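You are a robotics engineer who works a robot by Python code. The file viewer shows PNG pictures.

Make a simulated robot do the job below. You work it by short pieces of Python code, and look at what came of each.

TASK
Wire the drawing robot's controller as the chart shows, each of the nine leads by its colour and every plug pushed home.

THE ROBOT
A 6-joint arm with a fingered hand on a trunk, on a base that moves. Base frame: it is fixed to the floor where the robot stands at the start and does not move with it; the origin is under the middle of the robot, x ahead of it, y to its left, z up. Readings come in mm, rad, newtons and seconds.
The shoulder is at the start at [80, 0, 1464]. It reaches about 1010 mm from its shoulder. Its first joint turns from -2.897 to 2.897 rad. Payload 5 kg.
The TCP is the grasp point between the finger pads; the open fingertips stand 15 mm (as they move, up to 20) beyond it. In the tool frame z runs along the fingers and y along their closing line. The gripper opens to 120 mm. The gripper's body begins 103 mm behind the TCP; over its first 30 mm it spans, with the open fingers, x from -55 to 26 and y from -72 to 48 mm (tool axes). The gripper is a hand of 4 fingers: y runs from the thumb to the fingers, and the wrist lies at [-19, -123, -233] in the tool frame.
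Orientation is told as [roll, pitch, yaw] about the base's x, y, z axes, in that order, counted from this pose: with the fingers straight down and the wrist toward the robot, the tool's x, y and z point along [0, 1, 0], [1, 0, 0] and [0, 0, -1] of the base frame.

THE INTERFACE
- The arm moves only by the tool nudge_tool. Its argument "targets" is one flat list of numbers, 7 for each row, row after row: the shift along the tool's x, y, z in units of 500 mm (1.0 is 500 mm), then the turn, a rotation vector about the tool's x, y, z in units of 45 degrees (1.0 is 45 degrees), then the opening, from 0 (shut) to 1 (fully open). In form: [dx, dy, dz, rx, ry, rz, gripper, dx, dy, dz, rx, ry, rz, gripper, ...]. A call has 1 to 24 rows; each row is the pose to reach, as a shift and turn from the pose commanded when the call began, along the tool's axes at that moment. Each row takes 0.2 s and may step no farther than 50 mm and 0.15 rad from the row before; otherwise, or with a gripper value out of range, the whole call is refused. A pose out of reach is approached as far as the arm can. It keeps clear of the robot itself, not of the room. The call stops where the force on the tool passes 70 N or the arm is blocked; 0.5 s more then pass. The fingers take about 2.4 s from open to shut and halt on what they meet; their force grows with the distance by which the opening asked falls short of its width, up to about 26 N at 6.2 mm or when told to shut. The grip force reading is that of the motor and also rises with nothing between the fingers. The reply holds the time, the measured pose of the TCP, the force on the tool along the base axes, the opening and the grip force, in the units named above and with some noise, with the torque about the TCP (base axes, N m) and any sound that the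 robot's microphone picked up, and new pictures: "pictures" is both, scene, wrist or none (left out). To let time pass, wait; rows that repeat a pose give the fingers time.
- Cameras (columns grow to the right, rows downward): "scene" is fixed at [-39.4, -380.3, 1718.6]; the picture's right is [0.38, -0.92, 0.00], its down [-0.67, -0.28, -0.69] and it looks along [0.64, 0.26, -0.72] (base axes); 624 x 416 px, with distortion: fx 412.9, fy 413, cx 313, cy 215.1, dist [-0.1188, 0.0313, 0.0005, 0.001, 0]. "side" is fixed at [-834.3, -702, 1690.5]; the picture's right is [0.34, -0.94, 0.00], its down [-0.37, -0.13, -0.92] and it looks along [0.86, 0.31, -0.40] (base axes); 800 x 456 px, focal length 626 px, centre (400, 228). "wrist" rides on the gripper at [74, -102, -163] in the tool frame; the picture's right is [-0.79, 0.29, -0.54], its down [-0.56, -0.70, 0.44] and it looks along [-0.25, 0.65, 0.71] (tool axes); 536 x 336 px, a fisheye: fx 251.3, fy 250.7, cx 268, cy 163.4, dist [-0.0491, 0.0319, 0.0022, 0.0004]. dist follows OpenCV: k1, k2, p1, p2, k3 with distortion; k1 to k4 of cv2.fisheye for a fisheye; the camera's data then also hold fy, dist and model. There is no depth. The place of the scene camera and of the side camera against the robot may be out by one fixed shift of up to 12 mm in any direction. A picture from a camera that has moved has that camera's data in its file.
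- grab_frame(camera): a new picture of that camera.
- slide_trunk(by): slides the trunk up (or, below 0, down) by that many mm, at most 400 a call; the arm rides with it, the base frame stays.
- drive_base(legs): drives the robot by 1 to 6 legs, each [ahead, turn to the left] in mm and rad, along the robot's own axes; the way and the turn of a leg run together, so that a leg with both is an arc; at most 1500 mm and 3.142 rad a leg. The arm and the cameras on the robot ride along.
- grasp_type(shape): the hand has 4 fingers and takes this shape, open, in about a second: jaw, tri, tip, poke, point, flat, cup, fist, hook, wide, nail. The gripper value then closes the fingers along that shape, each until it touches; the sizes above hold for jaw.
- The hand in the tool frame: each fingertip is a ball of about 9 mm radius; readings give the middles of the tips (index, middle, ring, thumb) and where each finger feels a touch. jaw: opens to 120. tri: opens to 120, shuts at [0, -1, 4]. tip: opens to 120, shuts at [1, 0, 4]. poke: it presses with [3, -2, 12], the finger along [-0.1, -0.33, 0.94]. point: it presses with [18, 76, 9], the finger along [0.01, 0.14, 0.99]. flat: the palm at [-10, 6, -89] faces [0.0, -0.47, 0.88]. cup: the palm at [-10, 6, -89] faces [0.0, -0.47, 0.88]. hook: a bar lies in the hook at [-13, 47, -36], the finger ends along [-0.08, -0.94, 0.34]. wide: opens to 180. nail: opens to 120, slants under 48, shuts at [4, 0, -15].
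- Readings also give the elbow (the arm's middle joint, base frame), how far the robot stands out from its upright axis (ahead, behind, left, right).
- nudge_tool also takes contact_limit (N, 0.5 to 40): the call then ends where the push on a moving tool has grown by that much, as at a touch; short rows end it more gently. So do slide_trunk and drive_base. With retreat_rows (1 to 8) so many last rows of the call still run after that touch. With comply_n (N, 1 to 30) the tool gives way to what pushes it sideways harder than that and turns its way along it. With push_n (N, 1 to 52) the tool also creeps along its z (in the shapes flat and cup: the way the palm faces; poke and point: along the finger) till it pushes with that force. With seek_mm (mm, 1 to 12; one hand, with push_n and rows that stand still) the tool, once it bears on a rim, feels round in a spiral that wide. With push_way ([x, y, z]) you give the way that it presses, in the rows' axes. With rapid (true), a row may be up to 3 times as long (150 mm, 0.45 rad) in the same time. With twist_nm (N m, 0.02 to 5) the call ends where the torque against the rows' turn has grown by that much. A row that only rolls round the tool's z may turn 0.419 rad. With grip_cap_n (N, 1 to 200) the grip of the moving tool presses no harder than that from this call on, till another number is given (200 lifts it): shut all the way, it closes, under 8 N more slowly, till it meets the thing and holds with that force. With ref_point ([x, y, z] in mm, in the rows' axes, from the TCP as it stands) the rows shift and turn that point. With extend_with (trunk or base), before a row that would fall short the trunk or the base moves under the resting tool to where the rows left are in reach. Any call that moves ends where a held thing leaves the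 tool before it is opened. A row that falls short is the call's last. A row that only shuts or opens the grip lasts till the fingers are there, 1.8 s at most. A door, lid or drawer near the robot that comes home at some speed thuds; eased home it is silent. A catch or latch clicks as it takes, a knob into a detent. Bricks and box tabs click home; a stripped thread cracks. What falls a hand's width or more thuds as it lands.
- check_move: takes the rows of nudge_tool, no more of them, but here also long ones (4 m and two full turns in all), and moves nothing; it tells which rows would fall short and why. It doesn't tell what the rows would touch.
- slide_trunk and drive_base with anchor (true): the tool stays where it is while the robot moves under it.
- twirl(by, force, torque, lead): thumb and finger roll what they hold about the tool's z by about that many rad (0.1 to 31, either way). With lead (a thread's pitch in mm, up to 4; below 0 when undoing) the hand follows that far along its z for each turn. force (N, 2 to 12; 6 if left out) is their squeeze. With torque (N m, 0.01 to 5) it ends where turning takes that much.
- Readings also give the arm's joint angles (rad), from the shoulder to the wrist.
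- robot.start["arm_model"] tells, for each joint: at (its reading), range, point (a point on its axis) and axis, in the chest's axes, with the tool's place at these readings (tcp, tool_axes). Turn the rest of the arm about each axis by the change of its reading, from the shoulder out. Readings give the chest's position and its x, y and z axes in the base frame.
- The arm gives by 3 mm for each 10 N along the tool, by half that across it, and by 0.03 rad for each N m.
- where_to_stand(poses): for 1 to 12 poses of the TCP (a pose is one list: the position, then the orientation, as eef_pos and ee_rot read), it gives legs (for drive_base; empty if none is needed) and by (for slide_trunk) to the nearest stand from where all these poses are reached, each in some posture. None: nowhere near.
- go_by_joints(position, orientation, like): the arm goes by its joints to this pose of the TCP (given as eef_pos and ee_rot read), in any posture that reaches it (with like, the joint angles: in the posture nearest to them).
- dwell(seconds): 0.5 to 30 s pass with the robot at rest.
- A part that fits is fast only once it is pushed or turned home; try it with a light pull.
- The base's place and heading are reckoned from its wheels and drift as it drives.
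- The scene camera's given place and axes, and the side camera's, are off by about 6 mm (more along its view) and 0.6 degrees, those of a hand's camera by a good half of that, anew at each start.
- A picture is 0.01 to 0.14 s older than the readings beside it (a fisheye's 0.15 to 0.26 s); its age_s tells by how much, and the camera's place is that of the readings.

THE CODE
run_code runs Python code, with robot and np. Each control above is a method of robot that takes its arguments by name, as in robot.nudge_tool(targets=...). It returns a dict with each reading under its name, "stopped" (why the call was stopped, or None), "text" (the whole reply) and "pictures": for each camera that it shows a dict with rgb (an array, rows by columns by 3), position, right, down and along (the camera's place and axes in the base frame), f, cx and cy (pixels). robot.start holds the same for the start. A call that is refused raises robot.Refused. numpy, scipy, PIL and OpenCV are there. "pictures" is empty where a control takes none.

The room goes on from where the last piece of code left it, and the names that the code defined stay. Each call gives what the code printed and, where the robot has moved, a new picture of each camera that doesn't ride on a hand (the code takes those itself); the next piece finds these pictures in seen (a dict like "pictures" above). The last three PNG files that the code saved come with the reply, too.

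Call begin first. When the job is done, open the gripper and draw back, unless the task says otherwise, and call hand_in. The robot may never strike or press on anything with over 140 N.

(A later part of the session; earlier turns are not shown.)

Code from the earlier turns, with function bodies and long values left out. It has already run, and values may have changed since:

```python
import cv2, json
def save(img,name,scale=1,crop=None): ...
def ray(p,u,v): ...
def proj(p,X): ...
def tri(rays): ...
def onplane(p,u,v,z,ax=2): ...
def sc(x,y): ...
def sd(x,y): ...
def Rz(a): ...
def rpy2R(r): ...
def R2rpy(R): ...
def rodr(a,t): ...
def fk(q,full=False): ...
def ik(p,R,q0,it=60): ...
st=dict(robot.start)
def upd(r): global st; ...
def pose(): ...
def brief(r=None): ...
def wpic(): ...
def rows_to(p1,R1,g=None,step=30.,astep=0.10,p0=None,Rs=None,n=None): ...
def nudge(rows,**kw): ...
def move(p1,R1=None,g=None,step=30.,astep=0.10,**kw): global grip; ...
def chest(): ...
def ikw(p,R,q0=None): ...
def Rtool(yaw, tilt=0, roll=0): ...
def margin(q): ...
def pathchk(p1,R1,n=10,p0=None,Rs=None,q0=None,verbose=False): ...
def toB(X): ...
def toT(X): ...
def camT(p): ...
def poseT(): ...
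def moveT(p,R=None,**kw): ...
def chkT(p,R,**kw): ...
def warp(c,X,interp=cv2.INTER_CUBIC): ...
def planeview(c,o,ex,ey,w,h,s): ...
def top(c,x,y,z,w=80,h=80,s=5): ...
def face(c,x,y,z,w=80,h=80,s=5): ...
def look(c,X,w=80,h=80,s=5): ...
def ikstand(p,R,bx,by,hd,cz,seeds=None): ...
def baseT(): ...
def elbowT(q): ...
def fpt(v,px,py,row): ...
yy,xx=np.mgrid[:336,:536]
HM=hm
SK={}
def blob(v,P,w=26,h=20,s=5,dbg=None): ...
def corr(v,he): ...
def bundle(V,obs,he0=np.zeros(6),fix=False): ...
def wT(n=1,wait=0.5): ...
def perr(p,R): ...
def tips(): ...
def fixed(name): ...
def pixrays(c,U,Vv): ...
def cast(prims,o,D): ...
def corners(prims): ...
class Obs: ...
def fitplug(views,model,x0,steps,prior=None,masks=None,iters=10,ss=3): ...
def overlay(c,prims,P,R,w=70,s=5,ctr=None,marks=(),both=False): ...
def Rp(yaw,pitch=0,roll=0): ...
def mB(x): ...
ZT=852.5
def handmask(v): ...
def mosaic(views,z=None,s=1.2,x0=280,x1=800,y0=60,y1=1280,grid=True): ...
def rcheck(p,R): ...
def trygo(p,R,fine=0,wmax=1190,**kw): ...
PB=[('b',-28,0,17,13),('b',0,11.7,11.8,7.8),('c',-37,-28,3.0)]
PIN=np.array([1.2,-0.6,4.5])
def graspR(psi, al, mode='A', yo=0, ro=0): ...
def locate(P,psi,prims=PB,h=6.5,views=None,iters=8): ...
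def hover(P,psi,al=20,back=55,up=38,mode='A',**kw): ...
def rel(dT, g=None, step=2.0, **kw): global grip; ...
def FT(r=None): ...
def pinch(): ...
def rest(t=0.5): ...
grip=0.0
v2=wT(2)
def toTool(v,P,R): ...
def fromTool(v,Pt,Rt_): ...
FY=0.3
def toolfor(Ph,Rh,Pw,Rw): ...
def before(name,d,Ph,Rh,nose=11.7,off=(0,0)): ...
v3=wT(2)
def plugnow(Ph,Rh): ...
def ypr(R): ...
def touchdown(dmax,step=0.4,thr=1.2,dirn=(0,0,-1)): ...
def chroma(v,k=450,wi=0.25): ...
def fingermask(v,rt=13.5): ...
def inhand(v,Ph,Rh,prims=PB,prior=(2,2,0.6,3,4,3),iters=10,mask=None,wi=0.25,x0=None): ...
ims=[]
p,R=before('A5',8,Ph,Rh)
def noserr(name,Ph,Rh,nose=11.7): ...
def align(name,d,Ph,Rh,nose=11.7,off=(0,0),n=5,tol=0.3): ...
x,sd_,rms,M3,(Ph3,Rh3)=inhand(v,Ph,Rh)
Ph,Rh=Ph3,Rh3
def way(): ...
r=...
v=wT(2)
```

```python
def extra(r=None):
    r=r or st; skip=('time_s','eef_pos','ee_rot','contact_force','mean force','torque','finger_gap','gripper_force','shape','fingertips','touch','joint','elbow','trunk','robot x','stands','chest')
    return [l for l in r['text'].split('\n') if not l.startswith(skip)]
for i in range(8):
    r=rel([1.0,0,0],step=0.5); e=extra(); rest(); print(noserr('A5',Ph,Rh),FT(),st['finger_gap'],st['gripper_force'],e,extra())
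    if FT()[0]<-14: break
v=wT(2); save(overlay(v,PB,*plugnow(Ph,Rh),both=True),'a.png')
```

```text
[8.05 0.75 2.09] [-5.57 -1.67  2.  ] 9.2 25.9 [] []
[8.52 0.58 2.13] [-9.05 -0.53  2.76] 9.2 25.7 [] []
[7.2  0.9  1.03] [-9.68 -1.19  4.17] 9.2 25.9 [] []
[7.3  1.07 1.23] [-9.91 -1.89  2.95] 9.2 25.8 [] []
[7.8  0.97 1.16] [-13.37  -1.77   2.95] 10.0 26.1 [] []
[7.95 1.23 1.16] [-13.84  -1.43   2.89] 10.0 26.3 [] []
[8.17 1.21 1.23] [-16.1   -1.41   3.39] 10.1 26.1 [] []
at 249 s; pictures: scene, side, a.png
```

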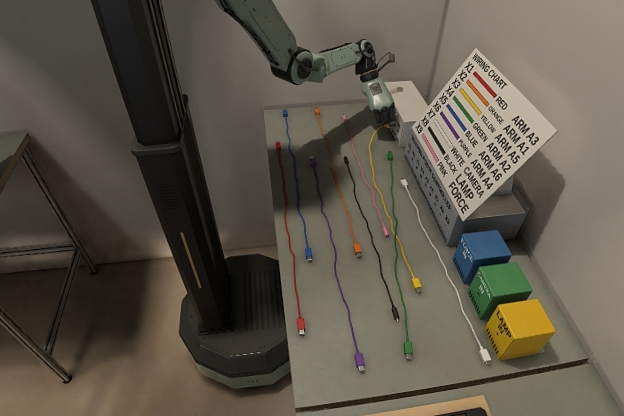

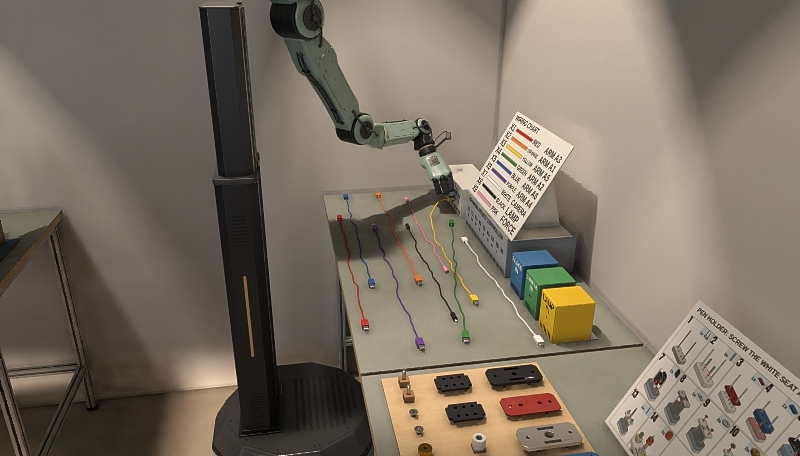

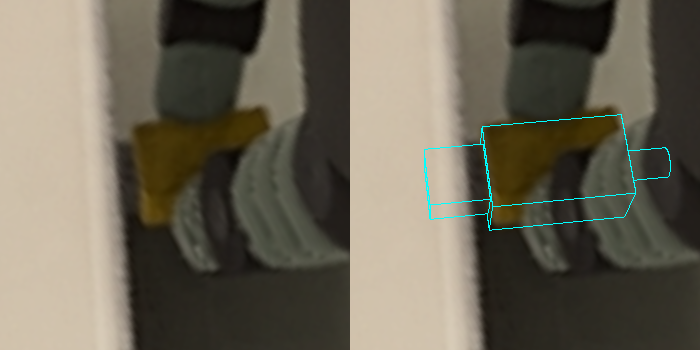

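```python
for i in range(6):
    F=FT()
    if np.linalg.norm(F)<2.5: break
    rel(F*0.3,step=1); rest(); print(noserr('A5',Ph,Rh),FT())
grip=0.2; r=nudge([[0]*6+[grip]]*2); print(extra(),st['finger_gap']); 
v0=wT(2)
rel([-10,0,35],step=4)
p,R=poseT(); trygo([680,960,935.],Rtool(-45,10,0))
va=wT(3)
trygo([690,900,925.],Rtool(-10,0,0)); vb=wT(3)
def seat(name,views,prims=PB,g0=2.,prior=(3,.7,.7,4,4,4),wi=0.4):
    def mod(x): return prims,SK[name]+Rp(FY)@np.array([-x[0],x[1],x[2]]),Rp(FY+x[3],x[4],x[5])
    x,sd,rms=fitplug([chroma(v,wi=wi) for v in views],mod,[g0,0,0,0,0,0],[.4,.4,.4,1.5,1.5,2],prior=prior,masks=[fingermask(v) for v in views],iters=8,ss=2)
    return x,rms,mod(x)
x,rms,M=seat('A5',[va,vb],[PB[0],PB[2]],3.); print(x,rms)
save(np.hstack([overlay(v,*M,both=True) for v in(va,vb)]),'a.png'); save(vb['rgb'],'b.png',2)
```

```text
[7.44 1.37 1.58] [-8.28 -0.58  1.26]
[8.48 0.72 1.33] [-4.12 -0.09 -0.41]
[ 5.25  0.18 -0.13] [-2.48 -0.34 -0.54]
[8.17 2.32 0.96] [-1.57  0.15  0.14]
[] 23.9
[ 4.   -0.5   1.01  2.08  2.68  0.25] [20.0, 19.5]
at 263 s; pictures: scene, side, a.png, b.png
```

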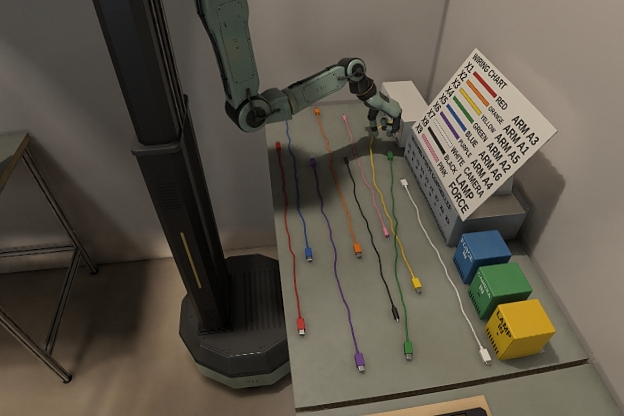

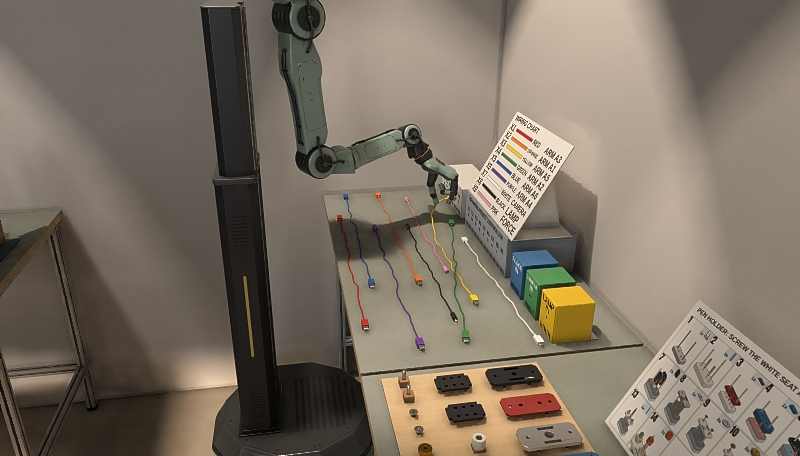

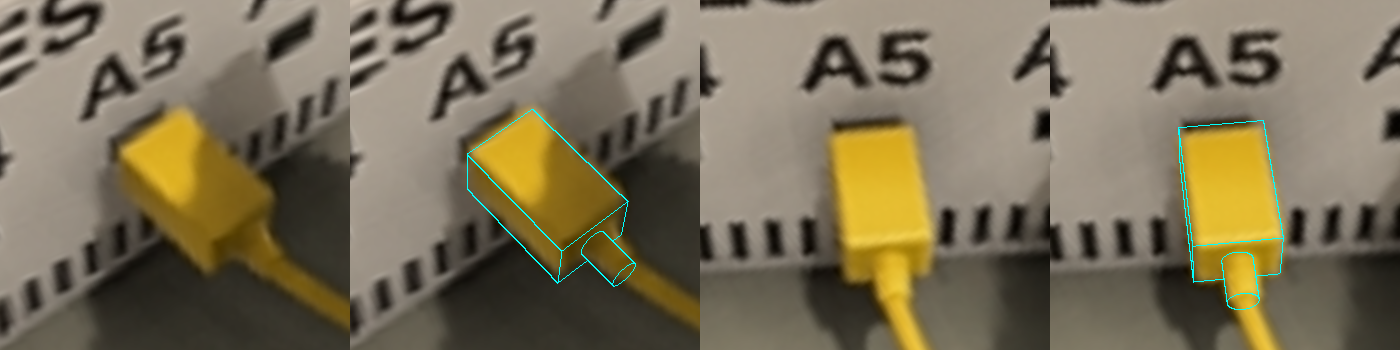

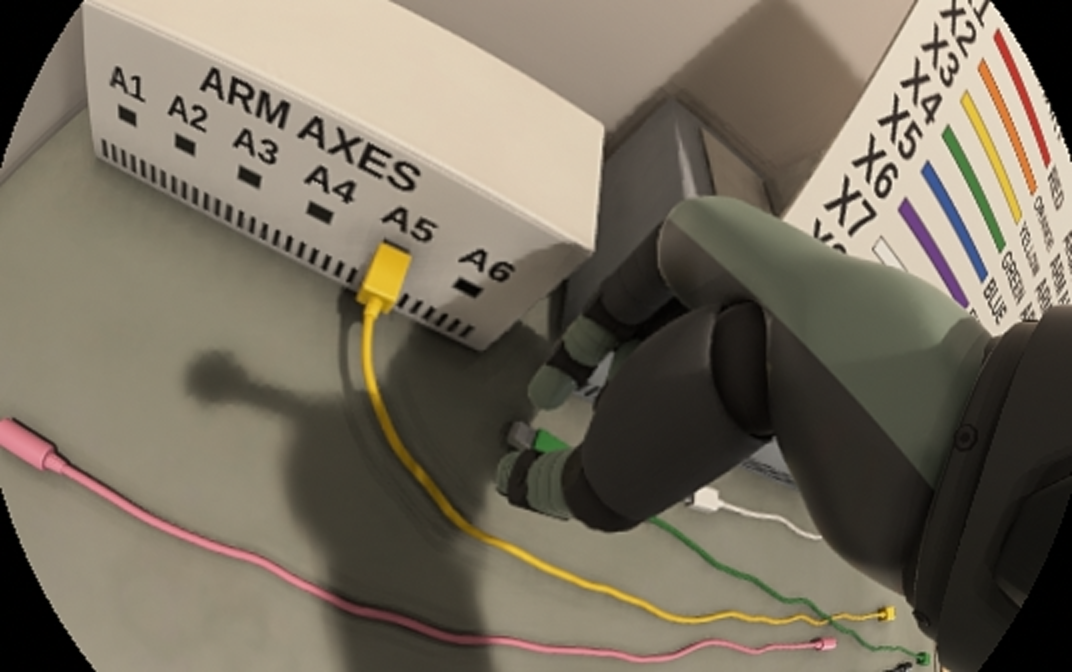

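```python
def regrip(name,gap,al=30,back=18,dz=-0.5,g=0.21,mode='A',dy=0):
    global grip
    R=graspR(FY,al,mode); G=SK[name]+Rp(FY)@[-gap-back,dy,dz]; grip=g
    if not trygo(G+[-8,0,28]-R@PIN,R): return False
    trygo(G+[0,0,10]-R@PIN,R,fine=1); ok=trygo(G-R@PIN,R,fine=2,step=3); print('at',pinch()-G,FT())
    grip=0.; nudge([[0]*6+[0.]]*3); rest(); print('gripped',st['finger_gap'],st['gripper_force'],FT(),st.get('touch'))
    return ok
regrip('A5',4.,dy=-0.3)
x0_=poseT()[0]; ims=[look(wT(2),SK['A5']-[12,0,0],60,60,5)]
for i in range(14):
    r=rel([1.2,0,0],step=0.6); e=extra(); rest(); print(poseT()[0]-x0_,FT(),st['finger_gap'],st['gripper_force'],e,extra())
    if FT()[0]<-28: break
ims.append(look(wT(2),SK['A5']-[12,0,0],60,60,5)); save(np.hstack(ims),'a.png')
```

```text
at [-1.77 -0.02 -0.33] [ 0.44 -0.84  0.2 ]
gripped 13.1 26.1 [-1.27 -0.35 -0.18] [[2.8, 10.5, 3.1], None, None, [1.0, -6.4, 2.9]]
[ 0.17 -0.1   0.2 ] [-5.07  0.32  0.13] 13.1 25.5 [] []
[ 0.17 -0.1   0.3 ] [-6.29  0.47  0.31] 13.1 25.8 [] []
[ 0.26 -0.15  0.3 ] [-8.1   1.11 -0.21] 13.1 25.9 [] []
[ 0.23  0.79 -0.1 ] [-11.88   0.52  -0.27] 13.1 25.6 [] []
[ 0.27  0.65 -0.1 ] [-12.58   1.43   0.14] 13.1 25.7 [] []
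[ 0.44  0.55 -0.1 ] [-14.46   2.07  -0.73] 13.1 26.0 [] []
[-0.03 -0.45  0.5 ] [-16.27   1.16   0.11] 13.1 25.9 [] []
[ 3.4  -0.72  1.  ] [-15.33   0.86   0.22] 13.0 25.8 [] []
[ 3.58 -0.82  0.9 ] [-17.08   2.48   0.04] 13.1 25.7 [] []
[5.2  0.78 2.5 ] [-17.39   1.31  -0.12] 13.0 26.0 [] []
[7.   0.08 2.3 ] [-19.3    1.19   0.19] 13.0 26.3 [] []
[7.36 0.1  2.4 ] [-19.47   1.38   0.07] 13.0 26.2 [] []
[7.23 0.29 1.2 ] [-19.73   3.08   0.1 ] 13.0 25.9 [] []
[8.93 0.81 1.8 ] [-21.55   2.01   0.1 ] 13.0 26.3 [] []
at 292 s; pictures: scene, side, a.png
```

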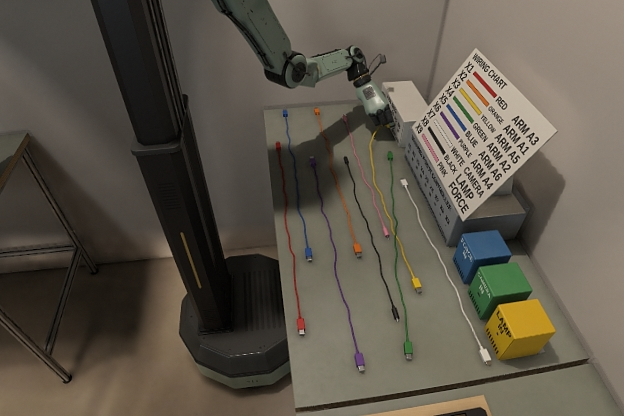

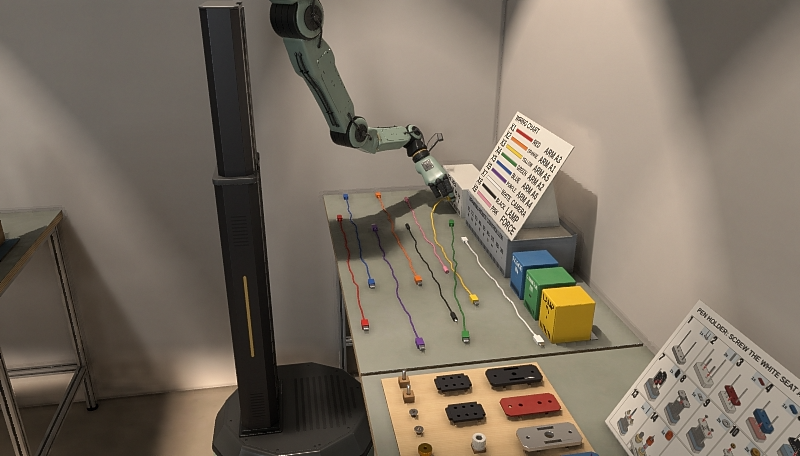

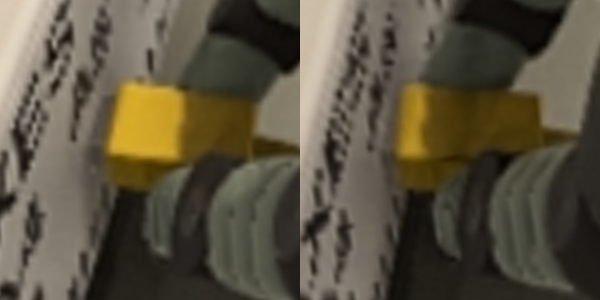

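```python
def unload(n=6,tol=3):
    for i in range(n):
        rest(); F=FT()
        if np.linalg.norm(F)<tol: break
        rel(F*0.2,step=1)
    return FT()
def release(g=0.2,up=(-10,0,35)):
    global grip
    print('unloaded',unload()); grip=g; nudge([[0]*6+[grip]]*2); rel(up,step=4)
release()
trygo([680,960,935.],Rtool(-45,10,0)); va=wT(3)
trygo([690,900,925.],Rtool(-10,0,0)); vb=wT(3)
x,rms,M=seat('A5',[va,vb],[PB[0],PB[2]],1.); print(x,rms)
trygo([705,930,935.],Rtool(-85,22,0)); vc=wT(3); print(vc['position'])
save(np.hstack([overlay(v,*M) for v in(va,vb)]+[overlay(vc,*M,both=True)]),'a.png')
```

```text
unloaded [4.86 0.98 3.5 ]
[ 3.08 -0.26  1.4   2.9  -0.09  0.51] [19.2, 19.9]
[ 707.   1035.91 1116.86]
at 313 s; pictures: scene, side, a.png
```

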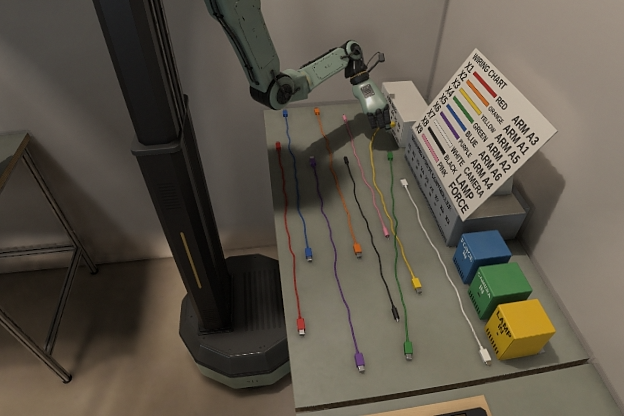

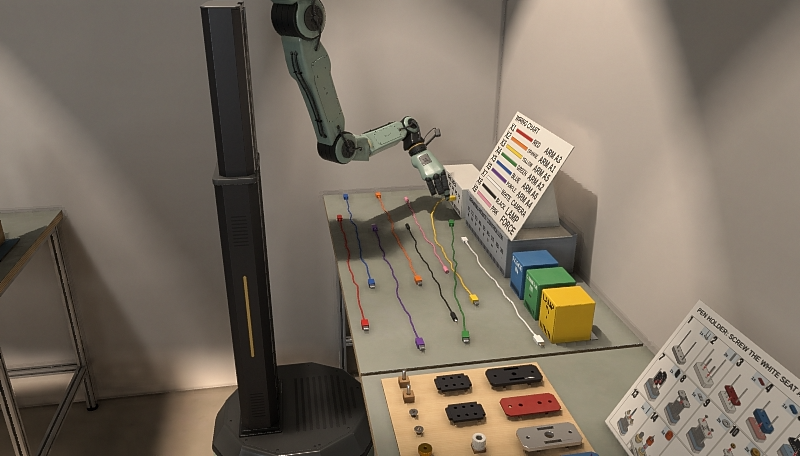

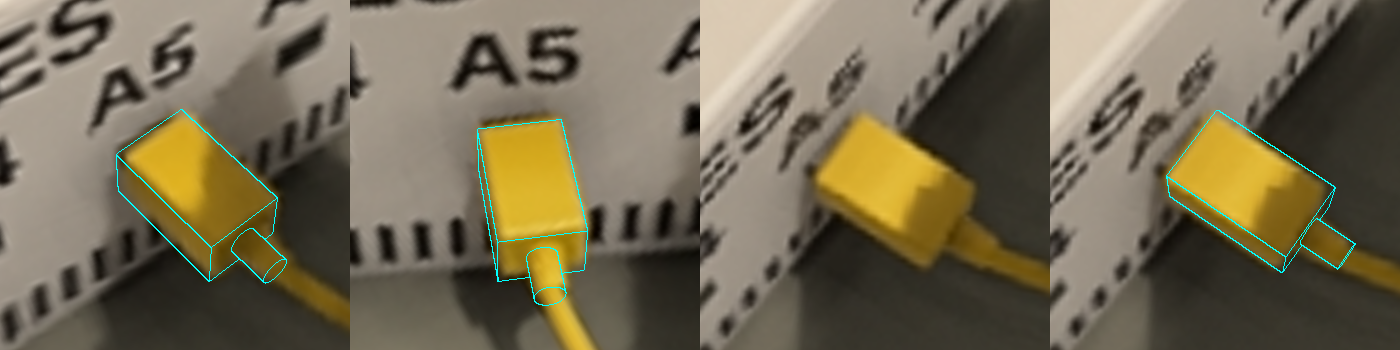

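```python
def behind(name,gap,L=28,al=30,mode='A',g1=0.15,g2=0.05,dy=0,dz=0,clear=13):
    global grip
    R=graspR(FY,al,mode); G=SK[name]+Rp(FY)@[-gap-L-clear,dy,dz]; grip=g1
    if not trygo(G+[-8,0,28]-R@PIN,R): return False
    trygo(G+[0,0,10]-R@PIN,R,fine=1); ok=trygo(G-R@PIN,R,fine=2,step=3)
    grip=g2; nudge([[0]*6+[grip]]*2); rest(); print('behind',pinch()-G,st['finger_gap'],st['gripper_force'],FT(),st.get('touch'))
    return ok
behind('A5',3.,dy=-1.5)
ims=[look(wT(2),SK['A5']-[18,0,0],60,60,5)]
r=rel([12,0,0],step=0.5,contact_limit=4); print(r['stopped'],pinch()-SK['A5'],FT())
for i in range(14):
    r=rel([1.3,0,0],step=0.7); e=extra(); rest(); print(pinch()-SK['A5'],FT(),st['finger_gap'],st['gripper_force'],e,extra())
    if FT()[0]<-30: break
print(st['touch'],st['fingertips'])
ims.append(look(wT(2),SK['A5']-[18,0,0],60,60,5))
rel([-16,0,0],step=2); ims.append(look(wT(2),SK['A5']-[18,0,0],60,60,5)); save(np.hstack(ims),'a.png')
```

```text
behind [-0.55  1.7   0.83] 5.0 1.5 [-1.19  0.14  0.1 ] [[4.7, 2.8, 6.5], None, None, [4.0, -2.3, 6.7]]
stopped in row 16: the force on the tool changed by as much as was asked; the commanded pose now lies on the row's line, as far along as the tool got [-37.78  -2.28   1.25] [-2.18  0.23  0.1 ]
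[-37.69  -2.33   1.25] [-3.06 -0.56 -0.26] 2.3 0.2 [] []
[-37.12  -1.74   0.55] [-4.51  0.17 -0.19] 2.3 0.6 [] []
[-36.67  -1.56   0.63] [-7.11 -0.2  -0.36] 2.3 0.8 [] []
[-37.16  -2.66   0.67] [-8.65  1.02  0.12] 2.3 0.9 [] []
[-36.47  -2.5   -0.06] [-12.14   0.56   0.26] 2.3 1.2 [] []
[-36.15  -2.31   0.05] [-14.48   0.24   0.61] 2.3 0.3 [] []
[-35.96  -2.19   0.05] [-15.06  -0.36   0.6 ] 2.3 0.2 [] []
[-34.22  -3.46   0.08] [-9.38 -0.4   1.01] 2.3 0.4 ['heard: snap'] []
[-32.58  -3.25   1.88] [-9.53 -0.2   0.95] 2.3 0.5 [] []
[-31.75  -2.06   0.04] [-10.79  -0.12   1.22] 2.3 0.3 [] []
[-31.75  -2.06   0.04] [-10.07   0.22   1.22] 2.3 0.6 [] []
[-31.48  -1.72  -0.09] [-11.8   -0.07   2.31] 2.3 0.2 [] []
[-31.52  -1.46  -0.74] [-13.36   0.56   3.12] 2.3 1.3 [] []
[-30.55  -2.37  -0.44] [-13.82  -0.19   2.95] 2.3 0.2 [] []
[[2.3, 6.7, 6.1], None, None, [-2.8, -9.1, 5.1]] [[2.1, 14.0, 5.6], [-11.9, -4.2, -57.5], [-33.6, -8.3, -67.5], [-8.0, -13.4, 3.3]]
at 343 s; pictures: scene, side, a.png
```

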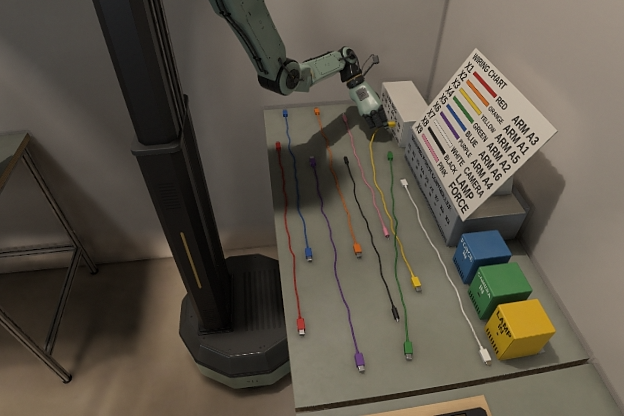

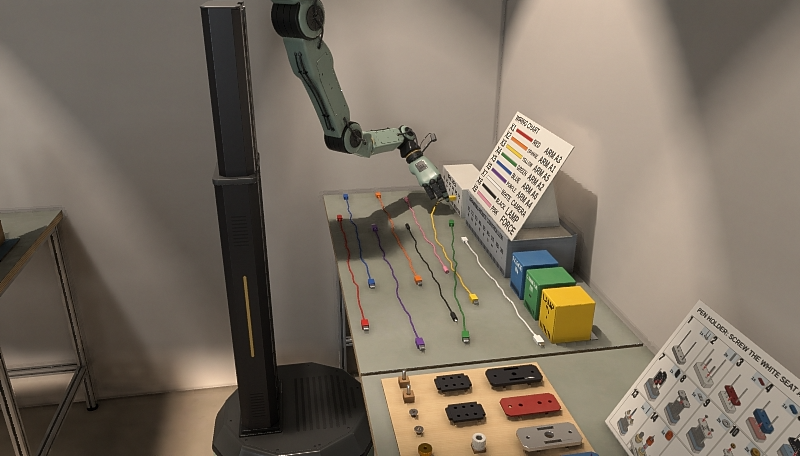

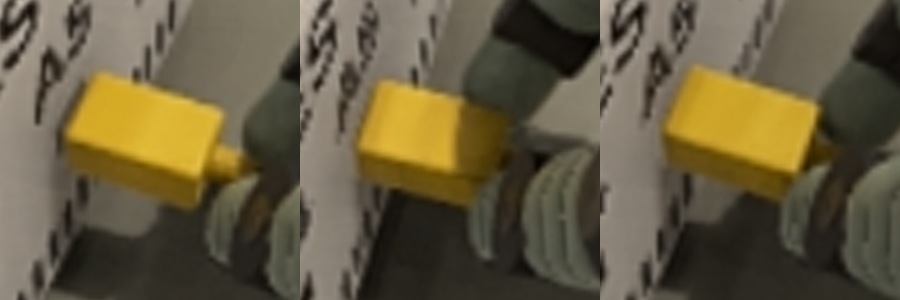

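```python
grip=0.2; nudge([[0]*6+[grip]]*2); rel([-5,0,35],step=4)
trygo([680,960,935.],Rtool(-45,10,0)); va=wT(3)
trygo([690,900,925.],Rtool(-10,0,0)); vb=wT(3)
trygo([705,930,935.],Rtool(-85,22,0)); vc=wT(3)
x,rms,M=seat('A5',[va,vb,vc],[PB[0],PB[2]],1.); print(x,rms)
save(np.hstack([overlay(v,*M) for v in(va,vb)]+[overlay(vc,*M,both=True)]),'a.png')
```

```text
[ 0.25 -0.63 -1.19  0.51  0.47  2.62] [18.6, 17.0, 21.2]
at 355 s; pictures: scene, side, a.png
```

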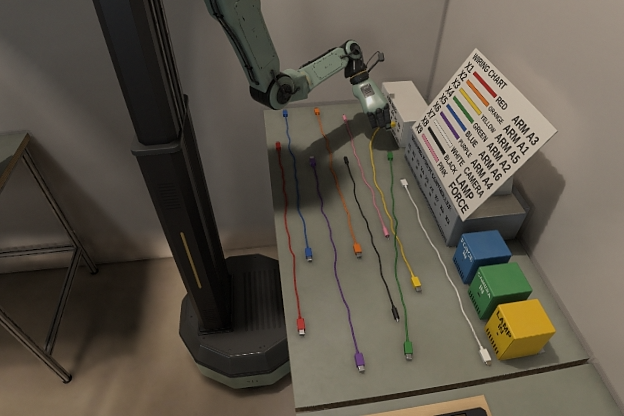

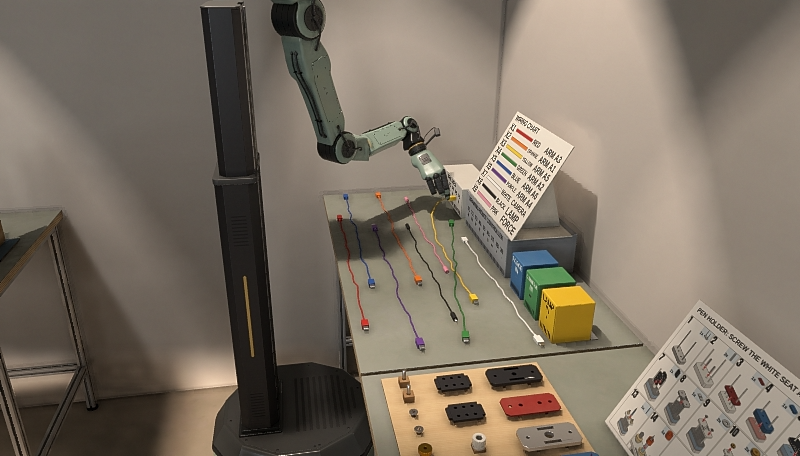

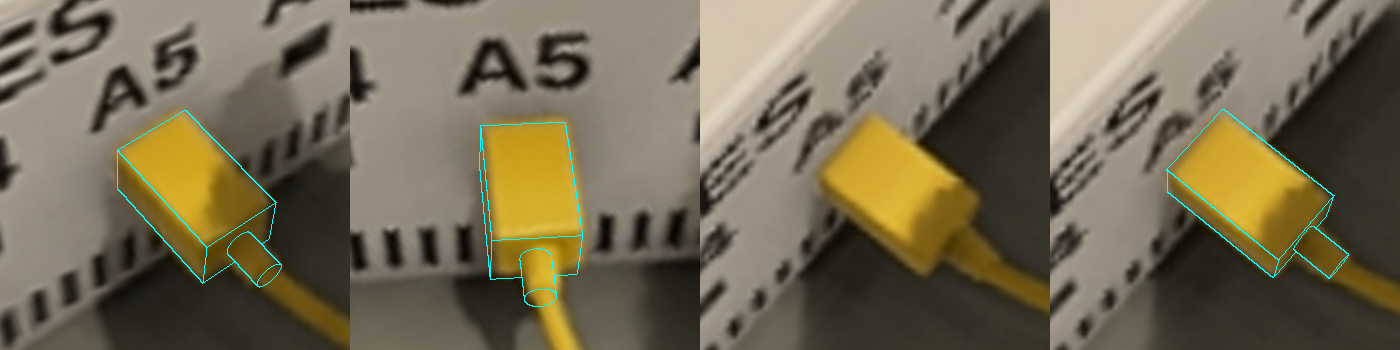

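```python
DONE={'A5':'yellow'}
def locate(P,psi,prims=PB,h=6.5,views=None,iters=8,wi=0.3):
    mod=lambda x:(prims,np.array([x[0],x[1],ZT+h]),Rp(x[2]))
    x,sd,rms=fitplug([chroma(v,wi=wi) for v in views],mod,[P[0],P[1],psi],[.4,.4,1.5],prior=[5,5,12],masks=[fingermask(v) for v in views],iters=iters,ss=2)
    return x,rms,mod(x)
def descend(M,al=25,mode='A',back=15,yo=0,g=0.22,pin=None,zc=10.1,wmax=1190):
    global grip
    pin=PIN if pin is None else pin
    psi=ypr(M[2])[0]; R=graspR(psi,al,mode,yo); G=M[1]-M[2][:,0]*back; G[2]=ZT+zc; grip=g
    if not trygo(G+[0,0,28]-R@pin,R,fine=1,wmax=wmax): return False
    trygo(G+[0,0,15]-R@pin,R,fine=2,contact_limit=4,wmax=wmax)
    if st['stopped']: return False
    p,_=poseT(); r=rel(G-R@pin-p+[0,0,2],step=1.5,contact_limit=4)
    if r['stopped']: print('early touch',pinch()-G,FT()); return False
    log=touchdown(6,0.6,thr=1.0); print('down',pinch()-G,log[-2:])
    return True
def close(cap=None):
    global grip
    grip=0.; kw={} if cap is None else dict(grip_cap_n=cap)
    nudge([[0]*6+[0.]]*3,**kw); rest(); print('gripped',st['finger_gap'],st['gripper_force'],FT(),st.get('touch'),extra())
grip=0.22
trygo([660,830,930.],graspR(45,20)); v=wT(2)
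x,rms,M=locate([719,867],80,views=[v]); print(x,rms)
save(overlay(v,*M,both=True),'a.png')
if descend(M,al=25,yo=-20,g=0.26):
    v=wT(); save(v['rgb'],'b.png',1.5)
```

```text
[715.78 868.39  78.44] [11.0]
down [-1.45  0.52  0.93] [(867.0, 0.19), (867.4, 1.3)]
at 368 s; pictures: scene, side, a.png, b.png
```

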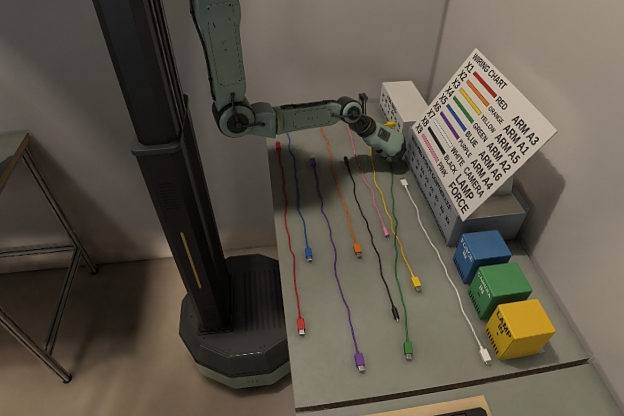

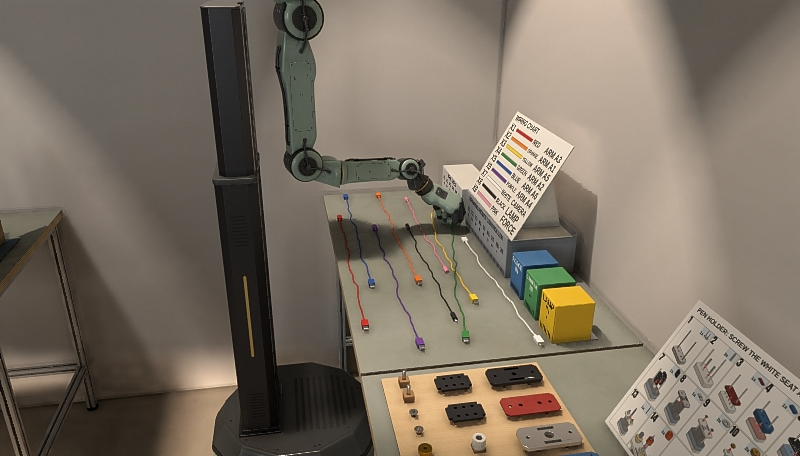

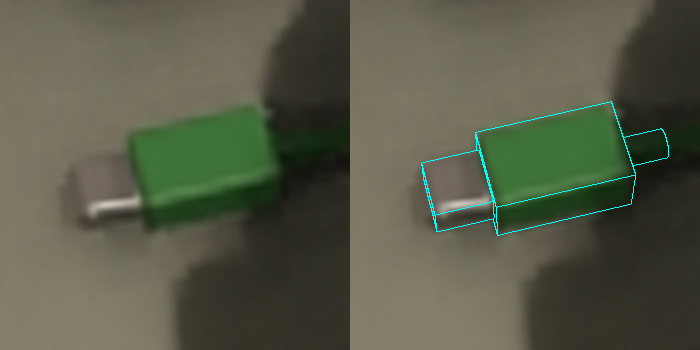

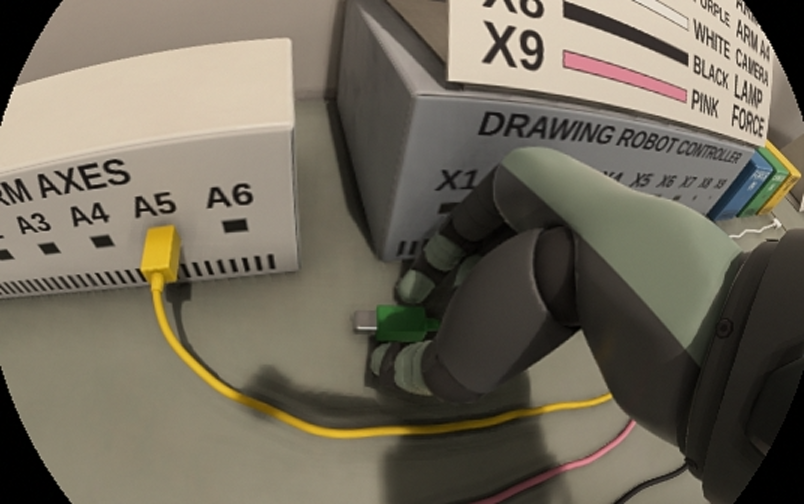

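```python
close(); v=wT(2); Ph,Rh=toTool(v,M[1],M[2])
rel([-15,0,60],step=6); v=wT(2); x,sd_,rms,M3,(Ph,Rh)=inhand(v,Ph,Rh,prior=(3,3,1,15,5,4)); print(x,rms,st['finger_gap'],st['gripper_force'])
ims=[overlay(v,*M3)]
def carry(P,Rw,Ph,Rh,step=12,astep=0.06,**kw):
    p,R=toolfor(Ph,Rh,np.array(P,float),Rw); return trygo(p,R,step=step,astep=astep,**kw)
def keepR(psi):
    P,R=plugnow(Ph,Rh); return Rz(np.radians(psi-ypr(R)[0]))@R
print(carry([665,1000,930],keepR(75),Ph,Rh), carry([675,1085,915],keepR(70),Ph,Rh), carry([700,1100,880],keepR(45),Ph,Rh))
v=wT(2); x,sd_,rms,M3,_=inhand(v,Ph,Rh,prior=(3,3,1,15,5,4)); print(x,rms,st['finger_gap'],st['gripper_force'],FT())
ims.append(overlay(v,*M3)); save(np.hstack(ims),'a.png')
```

```text
gripped 15.4 11.9 [-0.11  0.09 -0.12] [[1.1, 8.7, 4.1], None, None, [1.9, -9.4, 4.1]] []
[-1.15  0.24 -0.13 -2.27  7.42 -1.48] [8.6] 15.4 11.4
True True True
[ 1.   -0.53 -0.24 -5.41 -1.45 -0.55] [9.1] 16.3 12.1 [-0.35  0.2  -0.37]
at 382 s; pictures: scene, side, a.png
```

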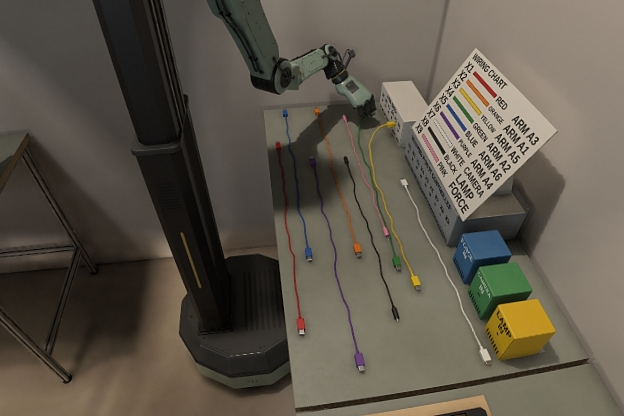

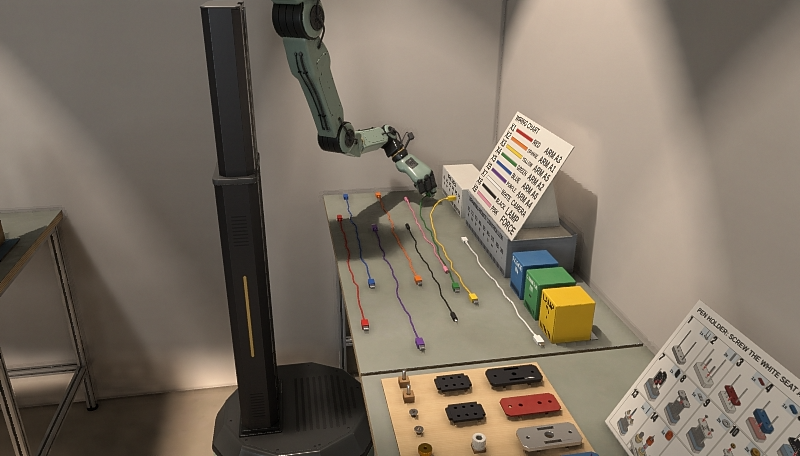

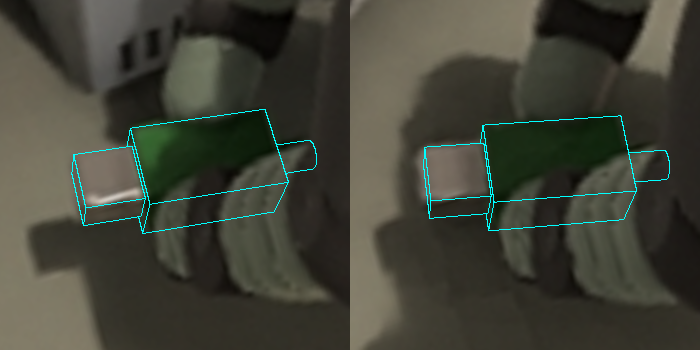

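```python
def setdown(g=0.24,h=6.5):
    global grip
    z=pinch()[2]; rel([0,0,-(z-ZT-15)],step=3,contact_limit=4); log=touchdown(8,0.7,thr=1.0); print('set',pinch(),log[-1])
    P,R=plugnow(Ph,Rh); grip=g; nudge([[0]*6+[grip]]*2); rel([0,0,30],step=5); return P,ypr(R)[0]
P,psi=setdown()
hover(P,psi-3,al=20); v=wT(2); x,rms,M=locate(P,psi,views=[v]); print(P,psi,x,rms)
save(overlay(v,*M,both=True),'a.png')
bx,by,hd=baseT()
for al in (40,45,50):
  for nm,p,R in (('pick',M[1]-M[2][:,0]*19,graspR(x[2],al,'B')),('A2',SK['A2']-[20,0,0],graspR(0,al,'B')),('A1',SK['A1']-[20,0,0],graspR(0,al,'B')),('A3',SK['A3']-[20,0,0],graspR(0,al,'B'))):
    print(al,nm,ikstand(p,R,bx-3,by+3,hd,1543),p+R@[74,-102,-163])
```

```text
set [ 687.88 1090.54  863.74] (865.9, 1.64)
[ 698.09 1099.86  859.64] 45.217580240819025 [ 697.05 1106.77   53.98] [11.5]
40 pick (array([-0.33,  0.37,  0.  ,  0.94,  0.94, -1.33, -2.67]), 0.32759497056141873, array([ 406.2 ,  805.17, 1177.13])) [673.42 900.83 936.3 ]
40 A2 (array([-0.57,  0.17,  0.  ,  1.35,  0.38, -0.66, -1.43]), 1.2135244758445034, array([ 322.41,  802.12, 1147.95])) [ 579.13 1006.19  977.68]
40 A1 (array([-0.65,  0.23,  0.  ,  1.26,  0.3 , -0.61, -1.33]), 1.2298094806726405, array([ 337.98,  823.98, 1155.58])) [ 578.91 1048.16  977.66]
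40 A3 (array([-0.49,  0.11,  0.  ,  1.42,  0.46, -0.71, -1.54]), 1.1425488055157418, array([ 307.49,  784.14, 1142.73])) [579.33 964.19 977.77]
45 pick (array([-0.31,  0.34,  0.  ,  0.94,  1.01, -1.3 , -2.77]), 0.22725739344966955, array([ 397.81,  798.78, 1172.31])) [669.82 895.88 921.93]
45 A2 (array([-0.59,  0.14,  0.  ,  1.35,  0.35, -0.56, -1.46]), 1.212298720826988, array([ 311.51,  797.35, 1145.01])) [ 573.01 1006.19  963.32]
45 A1 (array([-0.67,  0.2 ,  0.  ,  1.27,  0.25, -0.52, -1.33]), 1.2310812693185993, array([ 327.71,  819.42, 1152.07])) [ 572.79 1048.16  963.29]
45 A3 (array([-0.5 ,  0.08,  0.  ,  1.42,  0.46, -0.61, -1.59]), 1.1413387862064157, array([ 295.84,  779.43, 1140.33])) [573.21 964.19 963.4 ]
50 pick (array([-0.3 ,  0.32,  0.  ,  0.92,  1.09, -1.28, -2.89]), 0.11625712382622666, array([ 391.73,  793.58, 1168.97])) [666.97 891.96 907.09]
50 A2 (array([-0.61,  0.11,  0.  ,  1.34,  0.33, -0.45, -1.48]), 1.2225820170089292, array([ 302.42,  793.24, 1142.82])) [ 568.16 1006.19  948.47]
50 A1 (array([-0.69,  0.18,  0.  ,  1.26,  0.18, -0.41, -1.32]), 1.220273505316343, array([ 319.22,  815.65, 1149.43])) [ 567.94 1048.16  948.45]
50 A3 (array([-0.52,  0.05,  0.  ,  1.41,  0.46, -0.5 , -1.65]), 1.151280028257388, array([ 286.05,  775.25, 1138.61])) [568.36 964.19 948.56]
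at 395 s; pictures: scene, side, a.png
```

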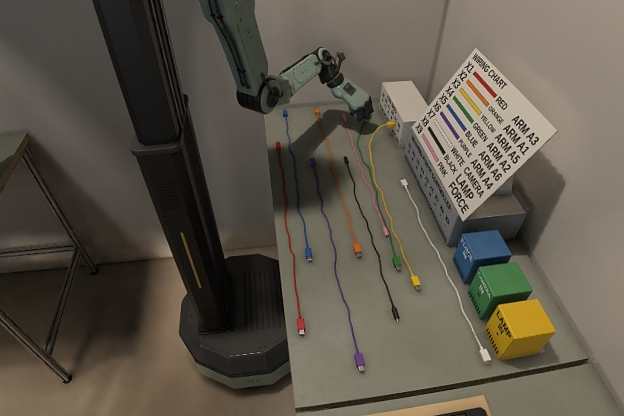

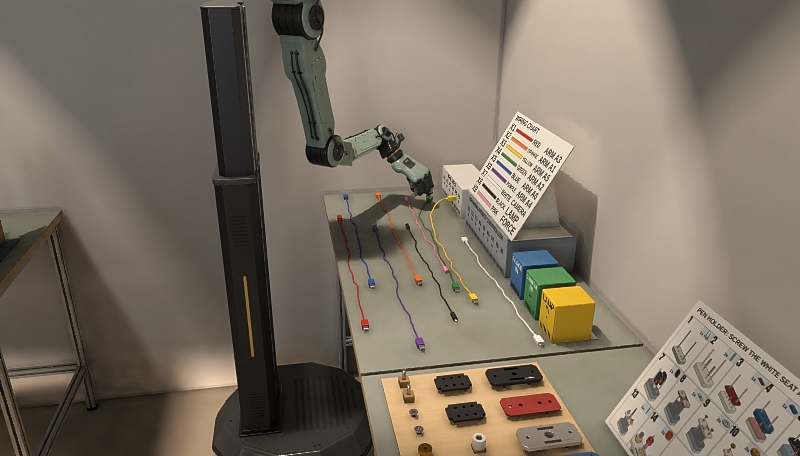

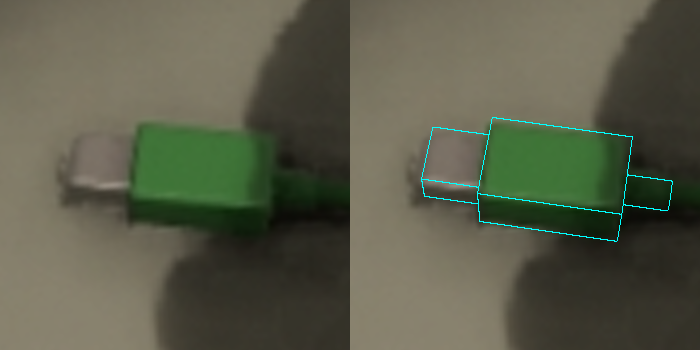

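```python
_locate=locate
def locate(P,psi,n=4,**kw):
    for i in range(n):
        x,rms,M=_locate(P,psi,iters=6,**kw); d=np.hypot(x[0]-P[0],x[1]-P[1])+abs(x[2]-psi)/3; P=x[:2]; psi=x[2]
        if d<0.5: break
    return x,rms,M
x,rms,M=locate(x[:2],x[2]+4,views=[v]); print(x,rms); ims=[overlay(v,*M)]
ok=trygo([640,1050,950.],Rtool(0,0)) and trygo([640,1060,950.],Rtool(80,-25))
R=graspR(x[2],45,'B'); G=M[1]-M[2][:,0]*19
ok=ok and trygo(G+[0,0,60]-R@PIN+M[2][:,0]*40,R)
print(ok,st['joint angles'])
v=wT(2); x2,rms,M2=locate(x[:2],x[2],views=[v]); print(x2,rms); ims.append(overlay(v,*M,both=True))
save(np.hstack(ims),'a.png'); save(v['rgb'],'b.png',1.5)
```

```text
[ 696.38 1107.36   56.72] [10.9]
True [-0.361, 0.408, 0.0, 1.03, 0.986, -1.393, -2.635]
[ 697.21 1106.36   57.55] [10.0]
at 404 s; pictures: scene, side, a.png, b.png
```

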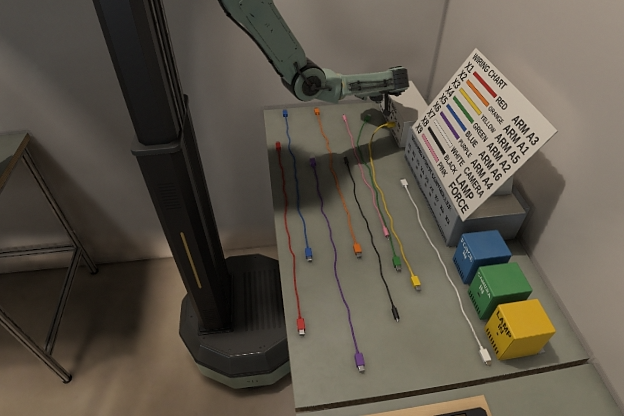

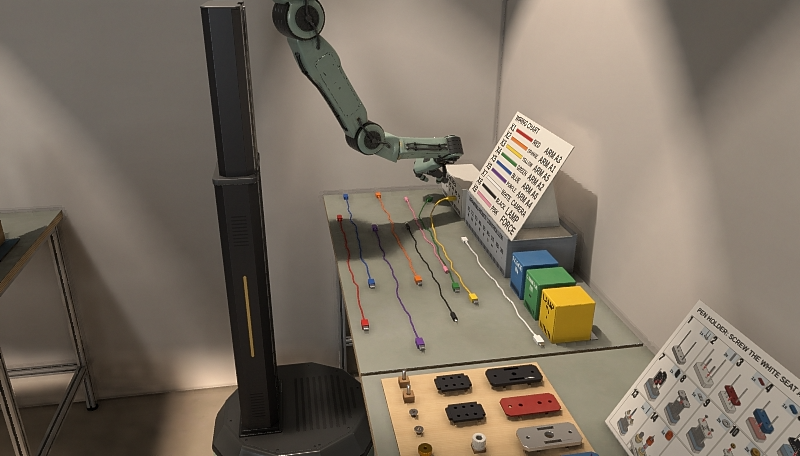

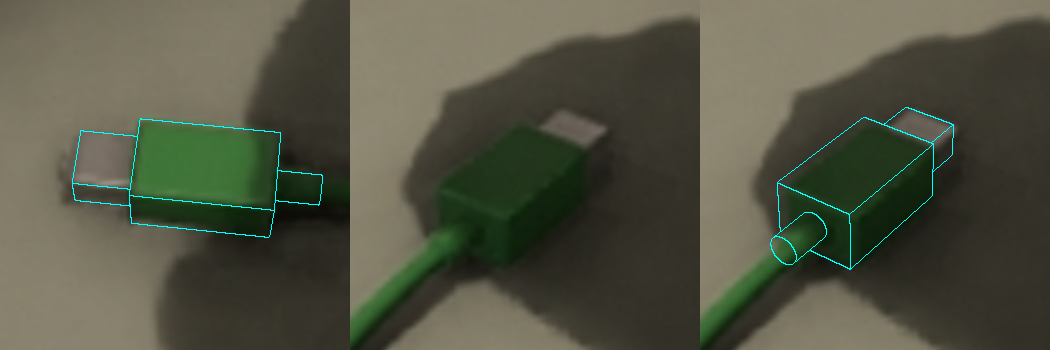

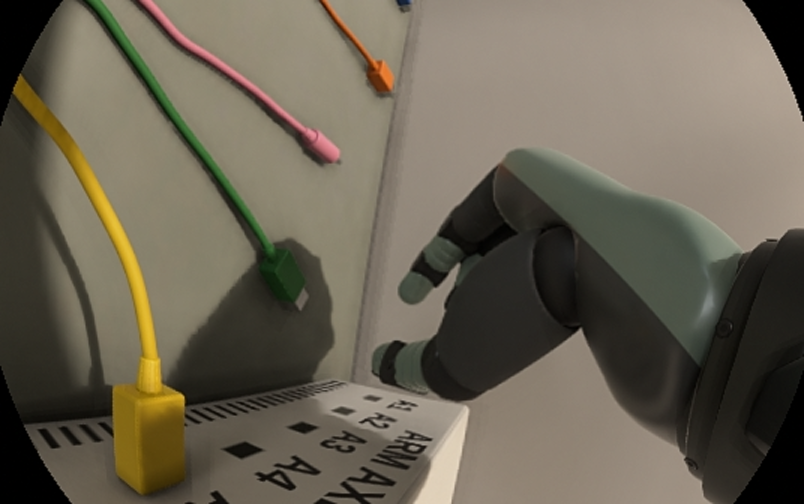

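```python
def setup2(s,prims,P,R,band=3,gap=1):
    B,a=s.basis(prims,P,R); ins=(a>0.1).astype(np.uint8); gap=gap+2; band=band+1
    k=lambda r:cv2.getStructuringElement(cv2.MORPH_ELLIPSE,(2*r+1,2*r+1))
    out=((1-cv2.dilate(ins,k(gap)))*s.ok).astype(np.float32)
    med=np.median(s.I[out>0],0); out=out/(1+(np.linalg.norm(s.I-med,axis=2)/25)**4).astype(np.float32)
    num=cv2.GaussianBlur(s.I*out[...,None],(0,0),2.5)+1e-2*cv2.GaussianBlur(s.I*out[...,None],(0,0),8); den=cv2.GaussianBlur(out,(0,0),2.5)+1e-2*cv2.GaussianBlur(out,(0,0),8)
    s.bg=num/(den[...,None]+1e-12); s.sel=(cv2.dilate(ins,k(band))>0)&s.ok
    s.wt=np.ones(s.sel.sum(),np.float32); reg=np.diag([1e-2,REG,REG,REG]*len(prims))
    for it in range(2):
        Bm=B[s.sel]; y=(s.I-s.bg*(1-a[...,None]))[s.sel]; Bw=Bm*s.wt[:,None]**2
        s.coef=np.linalg.solve(Bw.T@Bm+reg,Bw.T@y); r=np.linalg.norm(Bm@s.coef-y,axis=1); s.wt=1/np.sqrt(1+(r/60)**2)**.5
    s.rms=float(np.sqrt(np.mean(r**2)))
Obs.setup=setup2; REG=300.
Obs.__init__.__defaults__=(None,3,8,0.9)
x2,rms,M2=locate(x[:2],x[2],views=[v],wi=0.1); print(x2,rms); ims=[overlay(v,*M2)]
ch=chroma(v,wi=0); ch['rgb']=np.clip((ch['rgb']-150)*2+128,0,255).astype(np.uint8); ims.append(overlay(ch,*M2))
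x3,rms,M3=seat('A5',[v],[PB[0],PB[2]],0.3,wi=0.1); print(x3,rms); ims.append(overlay(v,*M3))
x3,rms,M3=seat('A5',[va,vb,vc],[PB[0],PB[2]],0.3,wi=0.1); print(x3,rms); ims.append(overlay(vb,*M3))
save(np.hstack(ims),'a.png')
for k in('A1','A2','A3','A4'):
    b=blob(v,SK[k]); print(k,None if b is None else b[1]-SK[k])
```

```text
[ 697.18 1105.66   57.32] [12.5]
[ 0.54 -0.03  0.77  0.49  1.61 -4.29] [16.0]
[ 0.72 -0.83  0.04  0.99  5.89 -0.44] [19.4, 18.6, 20.7]
A1 None
A2 [0.   1.89 0.71]
A3 [0.   1.38 0.64]
A4 [0.   0.79 0.54]
at 404 s; pictures: a.png
```

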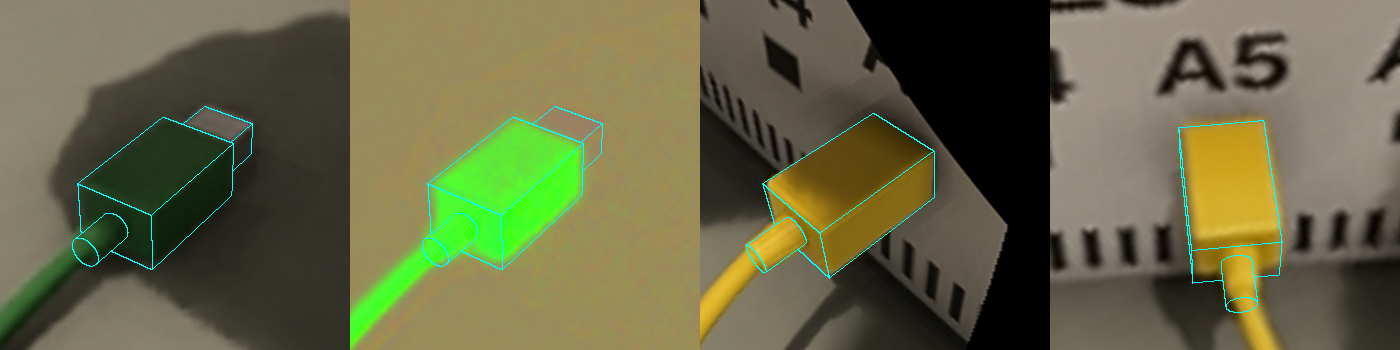

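```python
PB=[('b',-27.5,0,16.4,12.4),('b',0,12,11.8,7.8),('c',-36.5,-27.5,2.9)]
x2,rms,M=locate(x2[:2],x2[2],views=[v],wi=0.1,prims=PB,h=6.3); print(x2)
if descend(M,al=45,mode='B',back=18,g=0.22):
    v0=wT(2); close(); v1=wT(2); Ph,Rh=toTool(v1,M[1],M[2])
    rel([0,0,30],step=4); v2=wT(2); print(st['finger_gap'],st['gripper_force'],st['touch'])
    save(np.hstack([overlay(v0,*M),overlay(v1,*M),overlay(v2,PB,*fromTool(v2,Ph,Rh),both=True)]),'a.png')
```

```text
[ 697.35 1105.54   56.55]
down [ 1.22 -0.56 -2.44] [(863.9, 0.13), (863.9, 3.03)]
gripped 10.0 25.9 [-1.08  2.3   5.97] [[3.8, 13.3, 7.6], None, None, [0.1, -5.2, 2.9]] []
9.4 11.6 [[2.0, 10.3, 4.6], None, None, [1.0, -6.2, 4.1]]
at 425 s; pictures: scene, side, a.png
```

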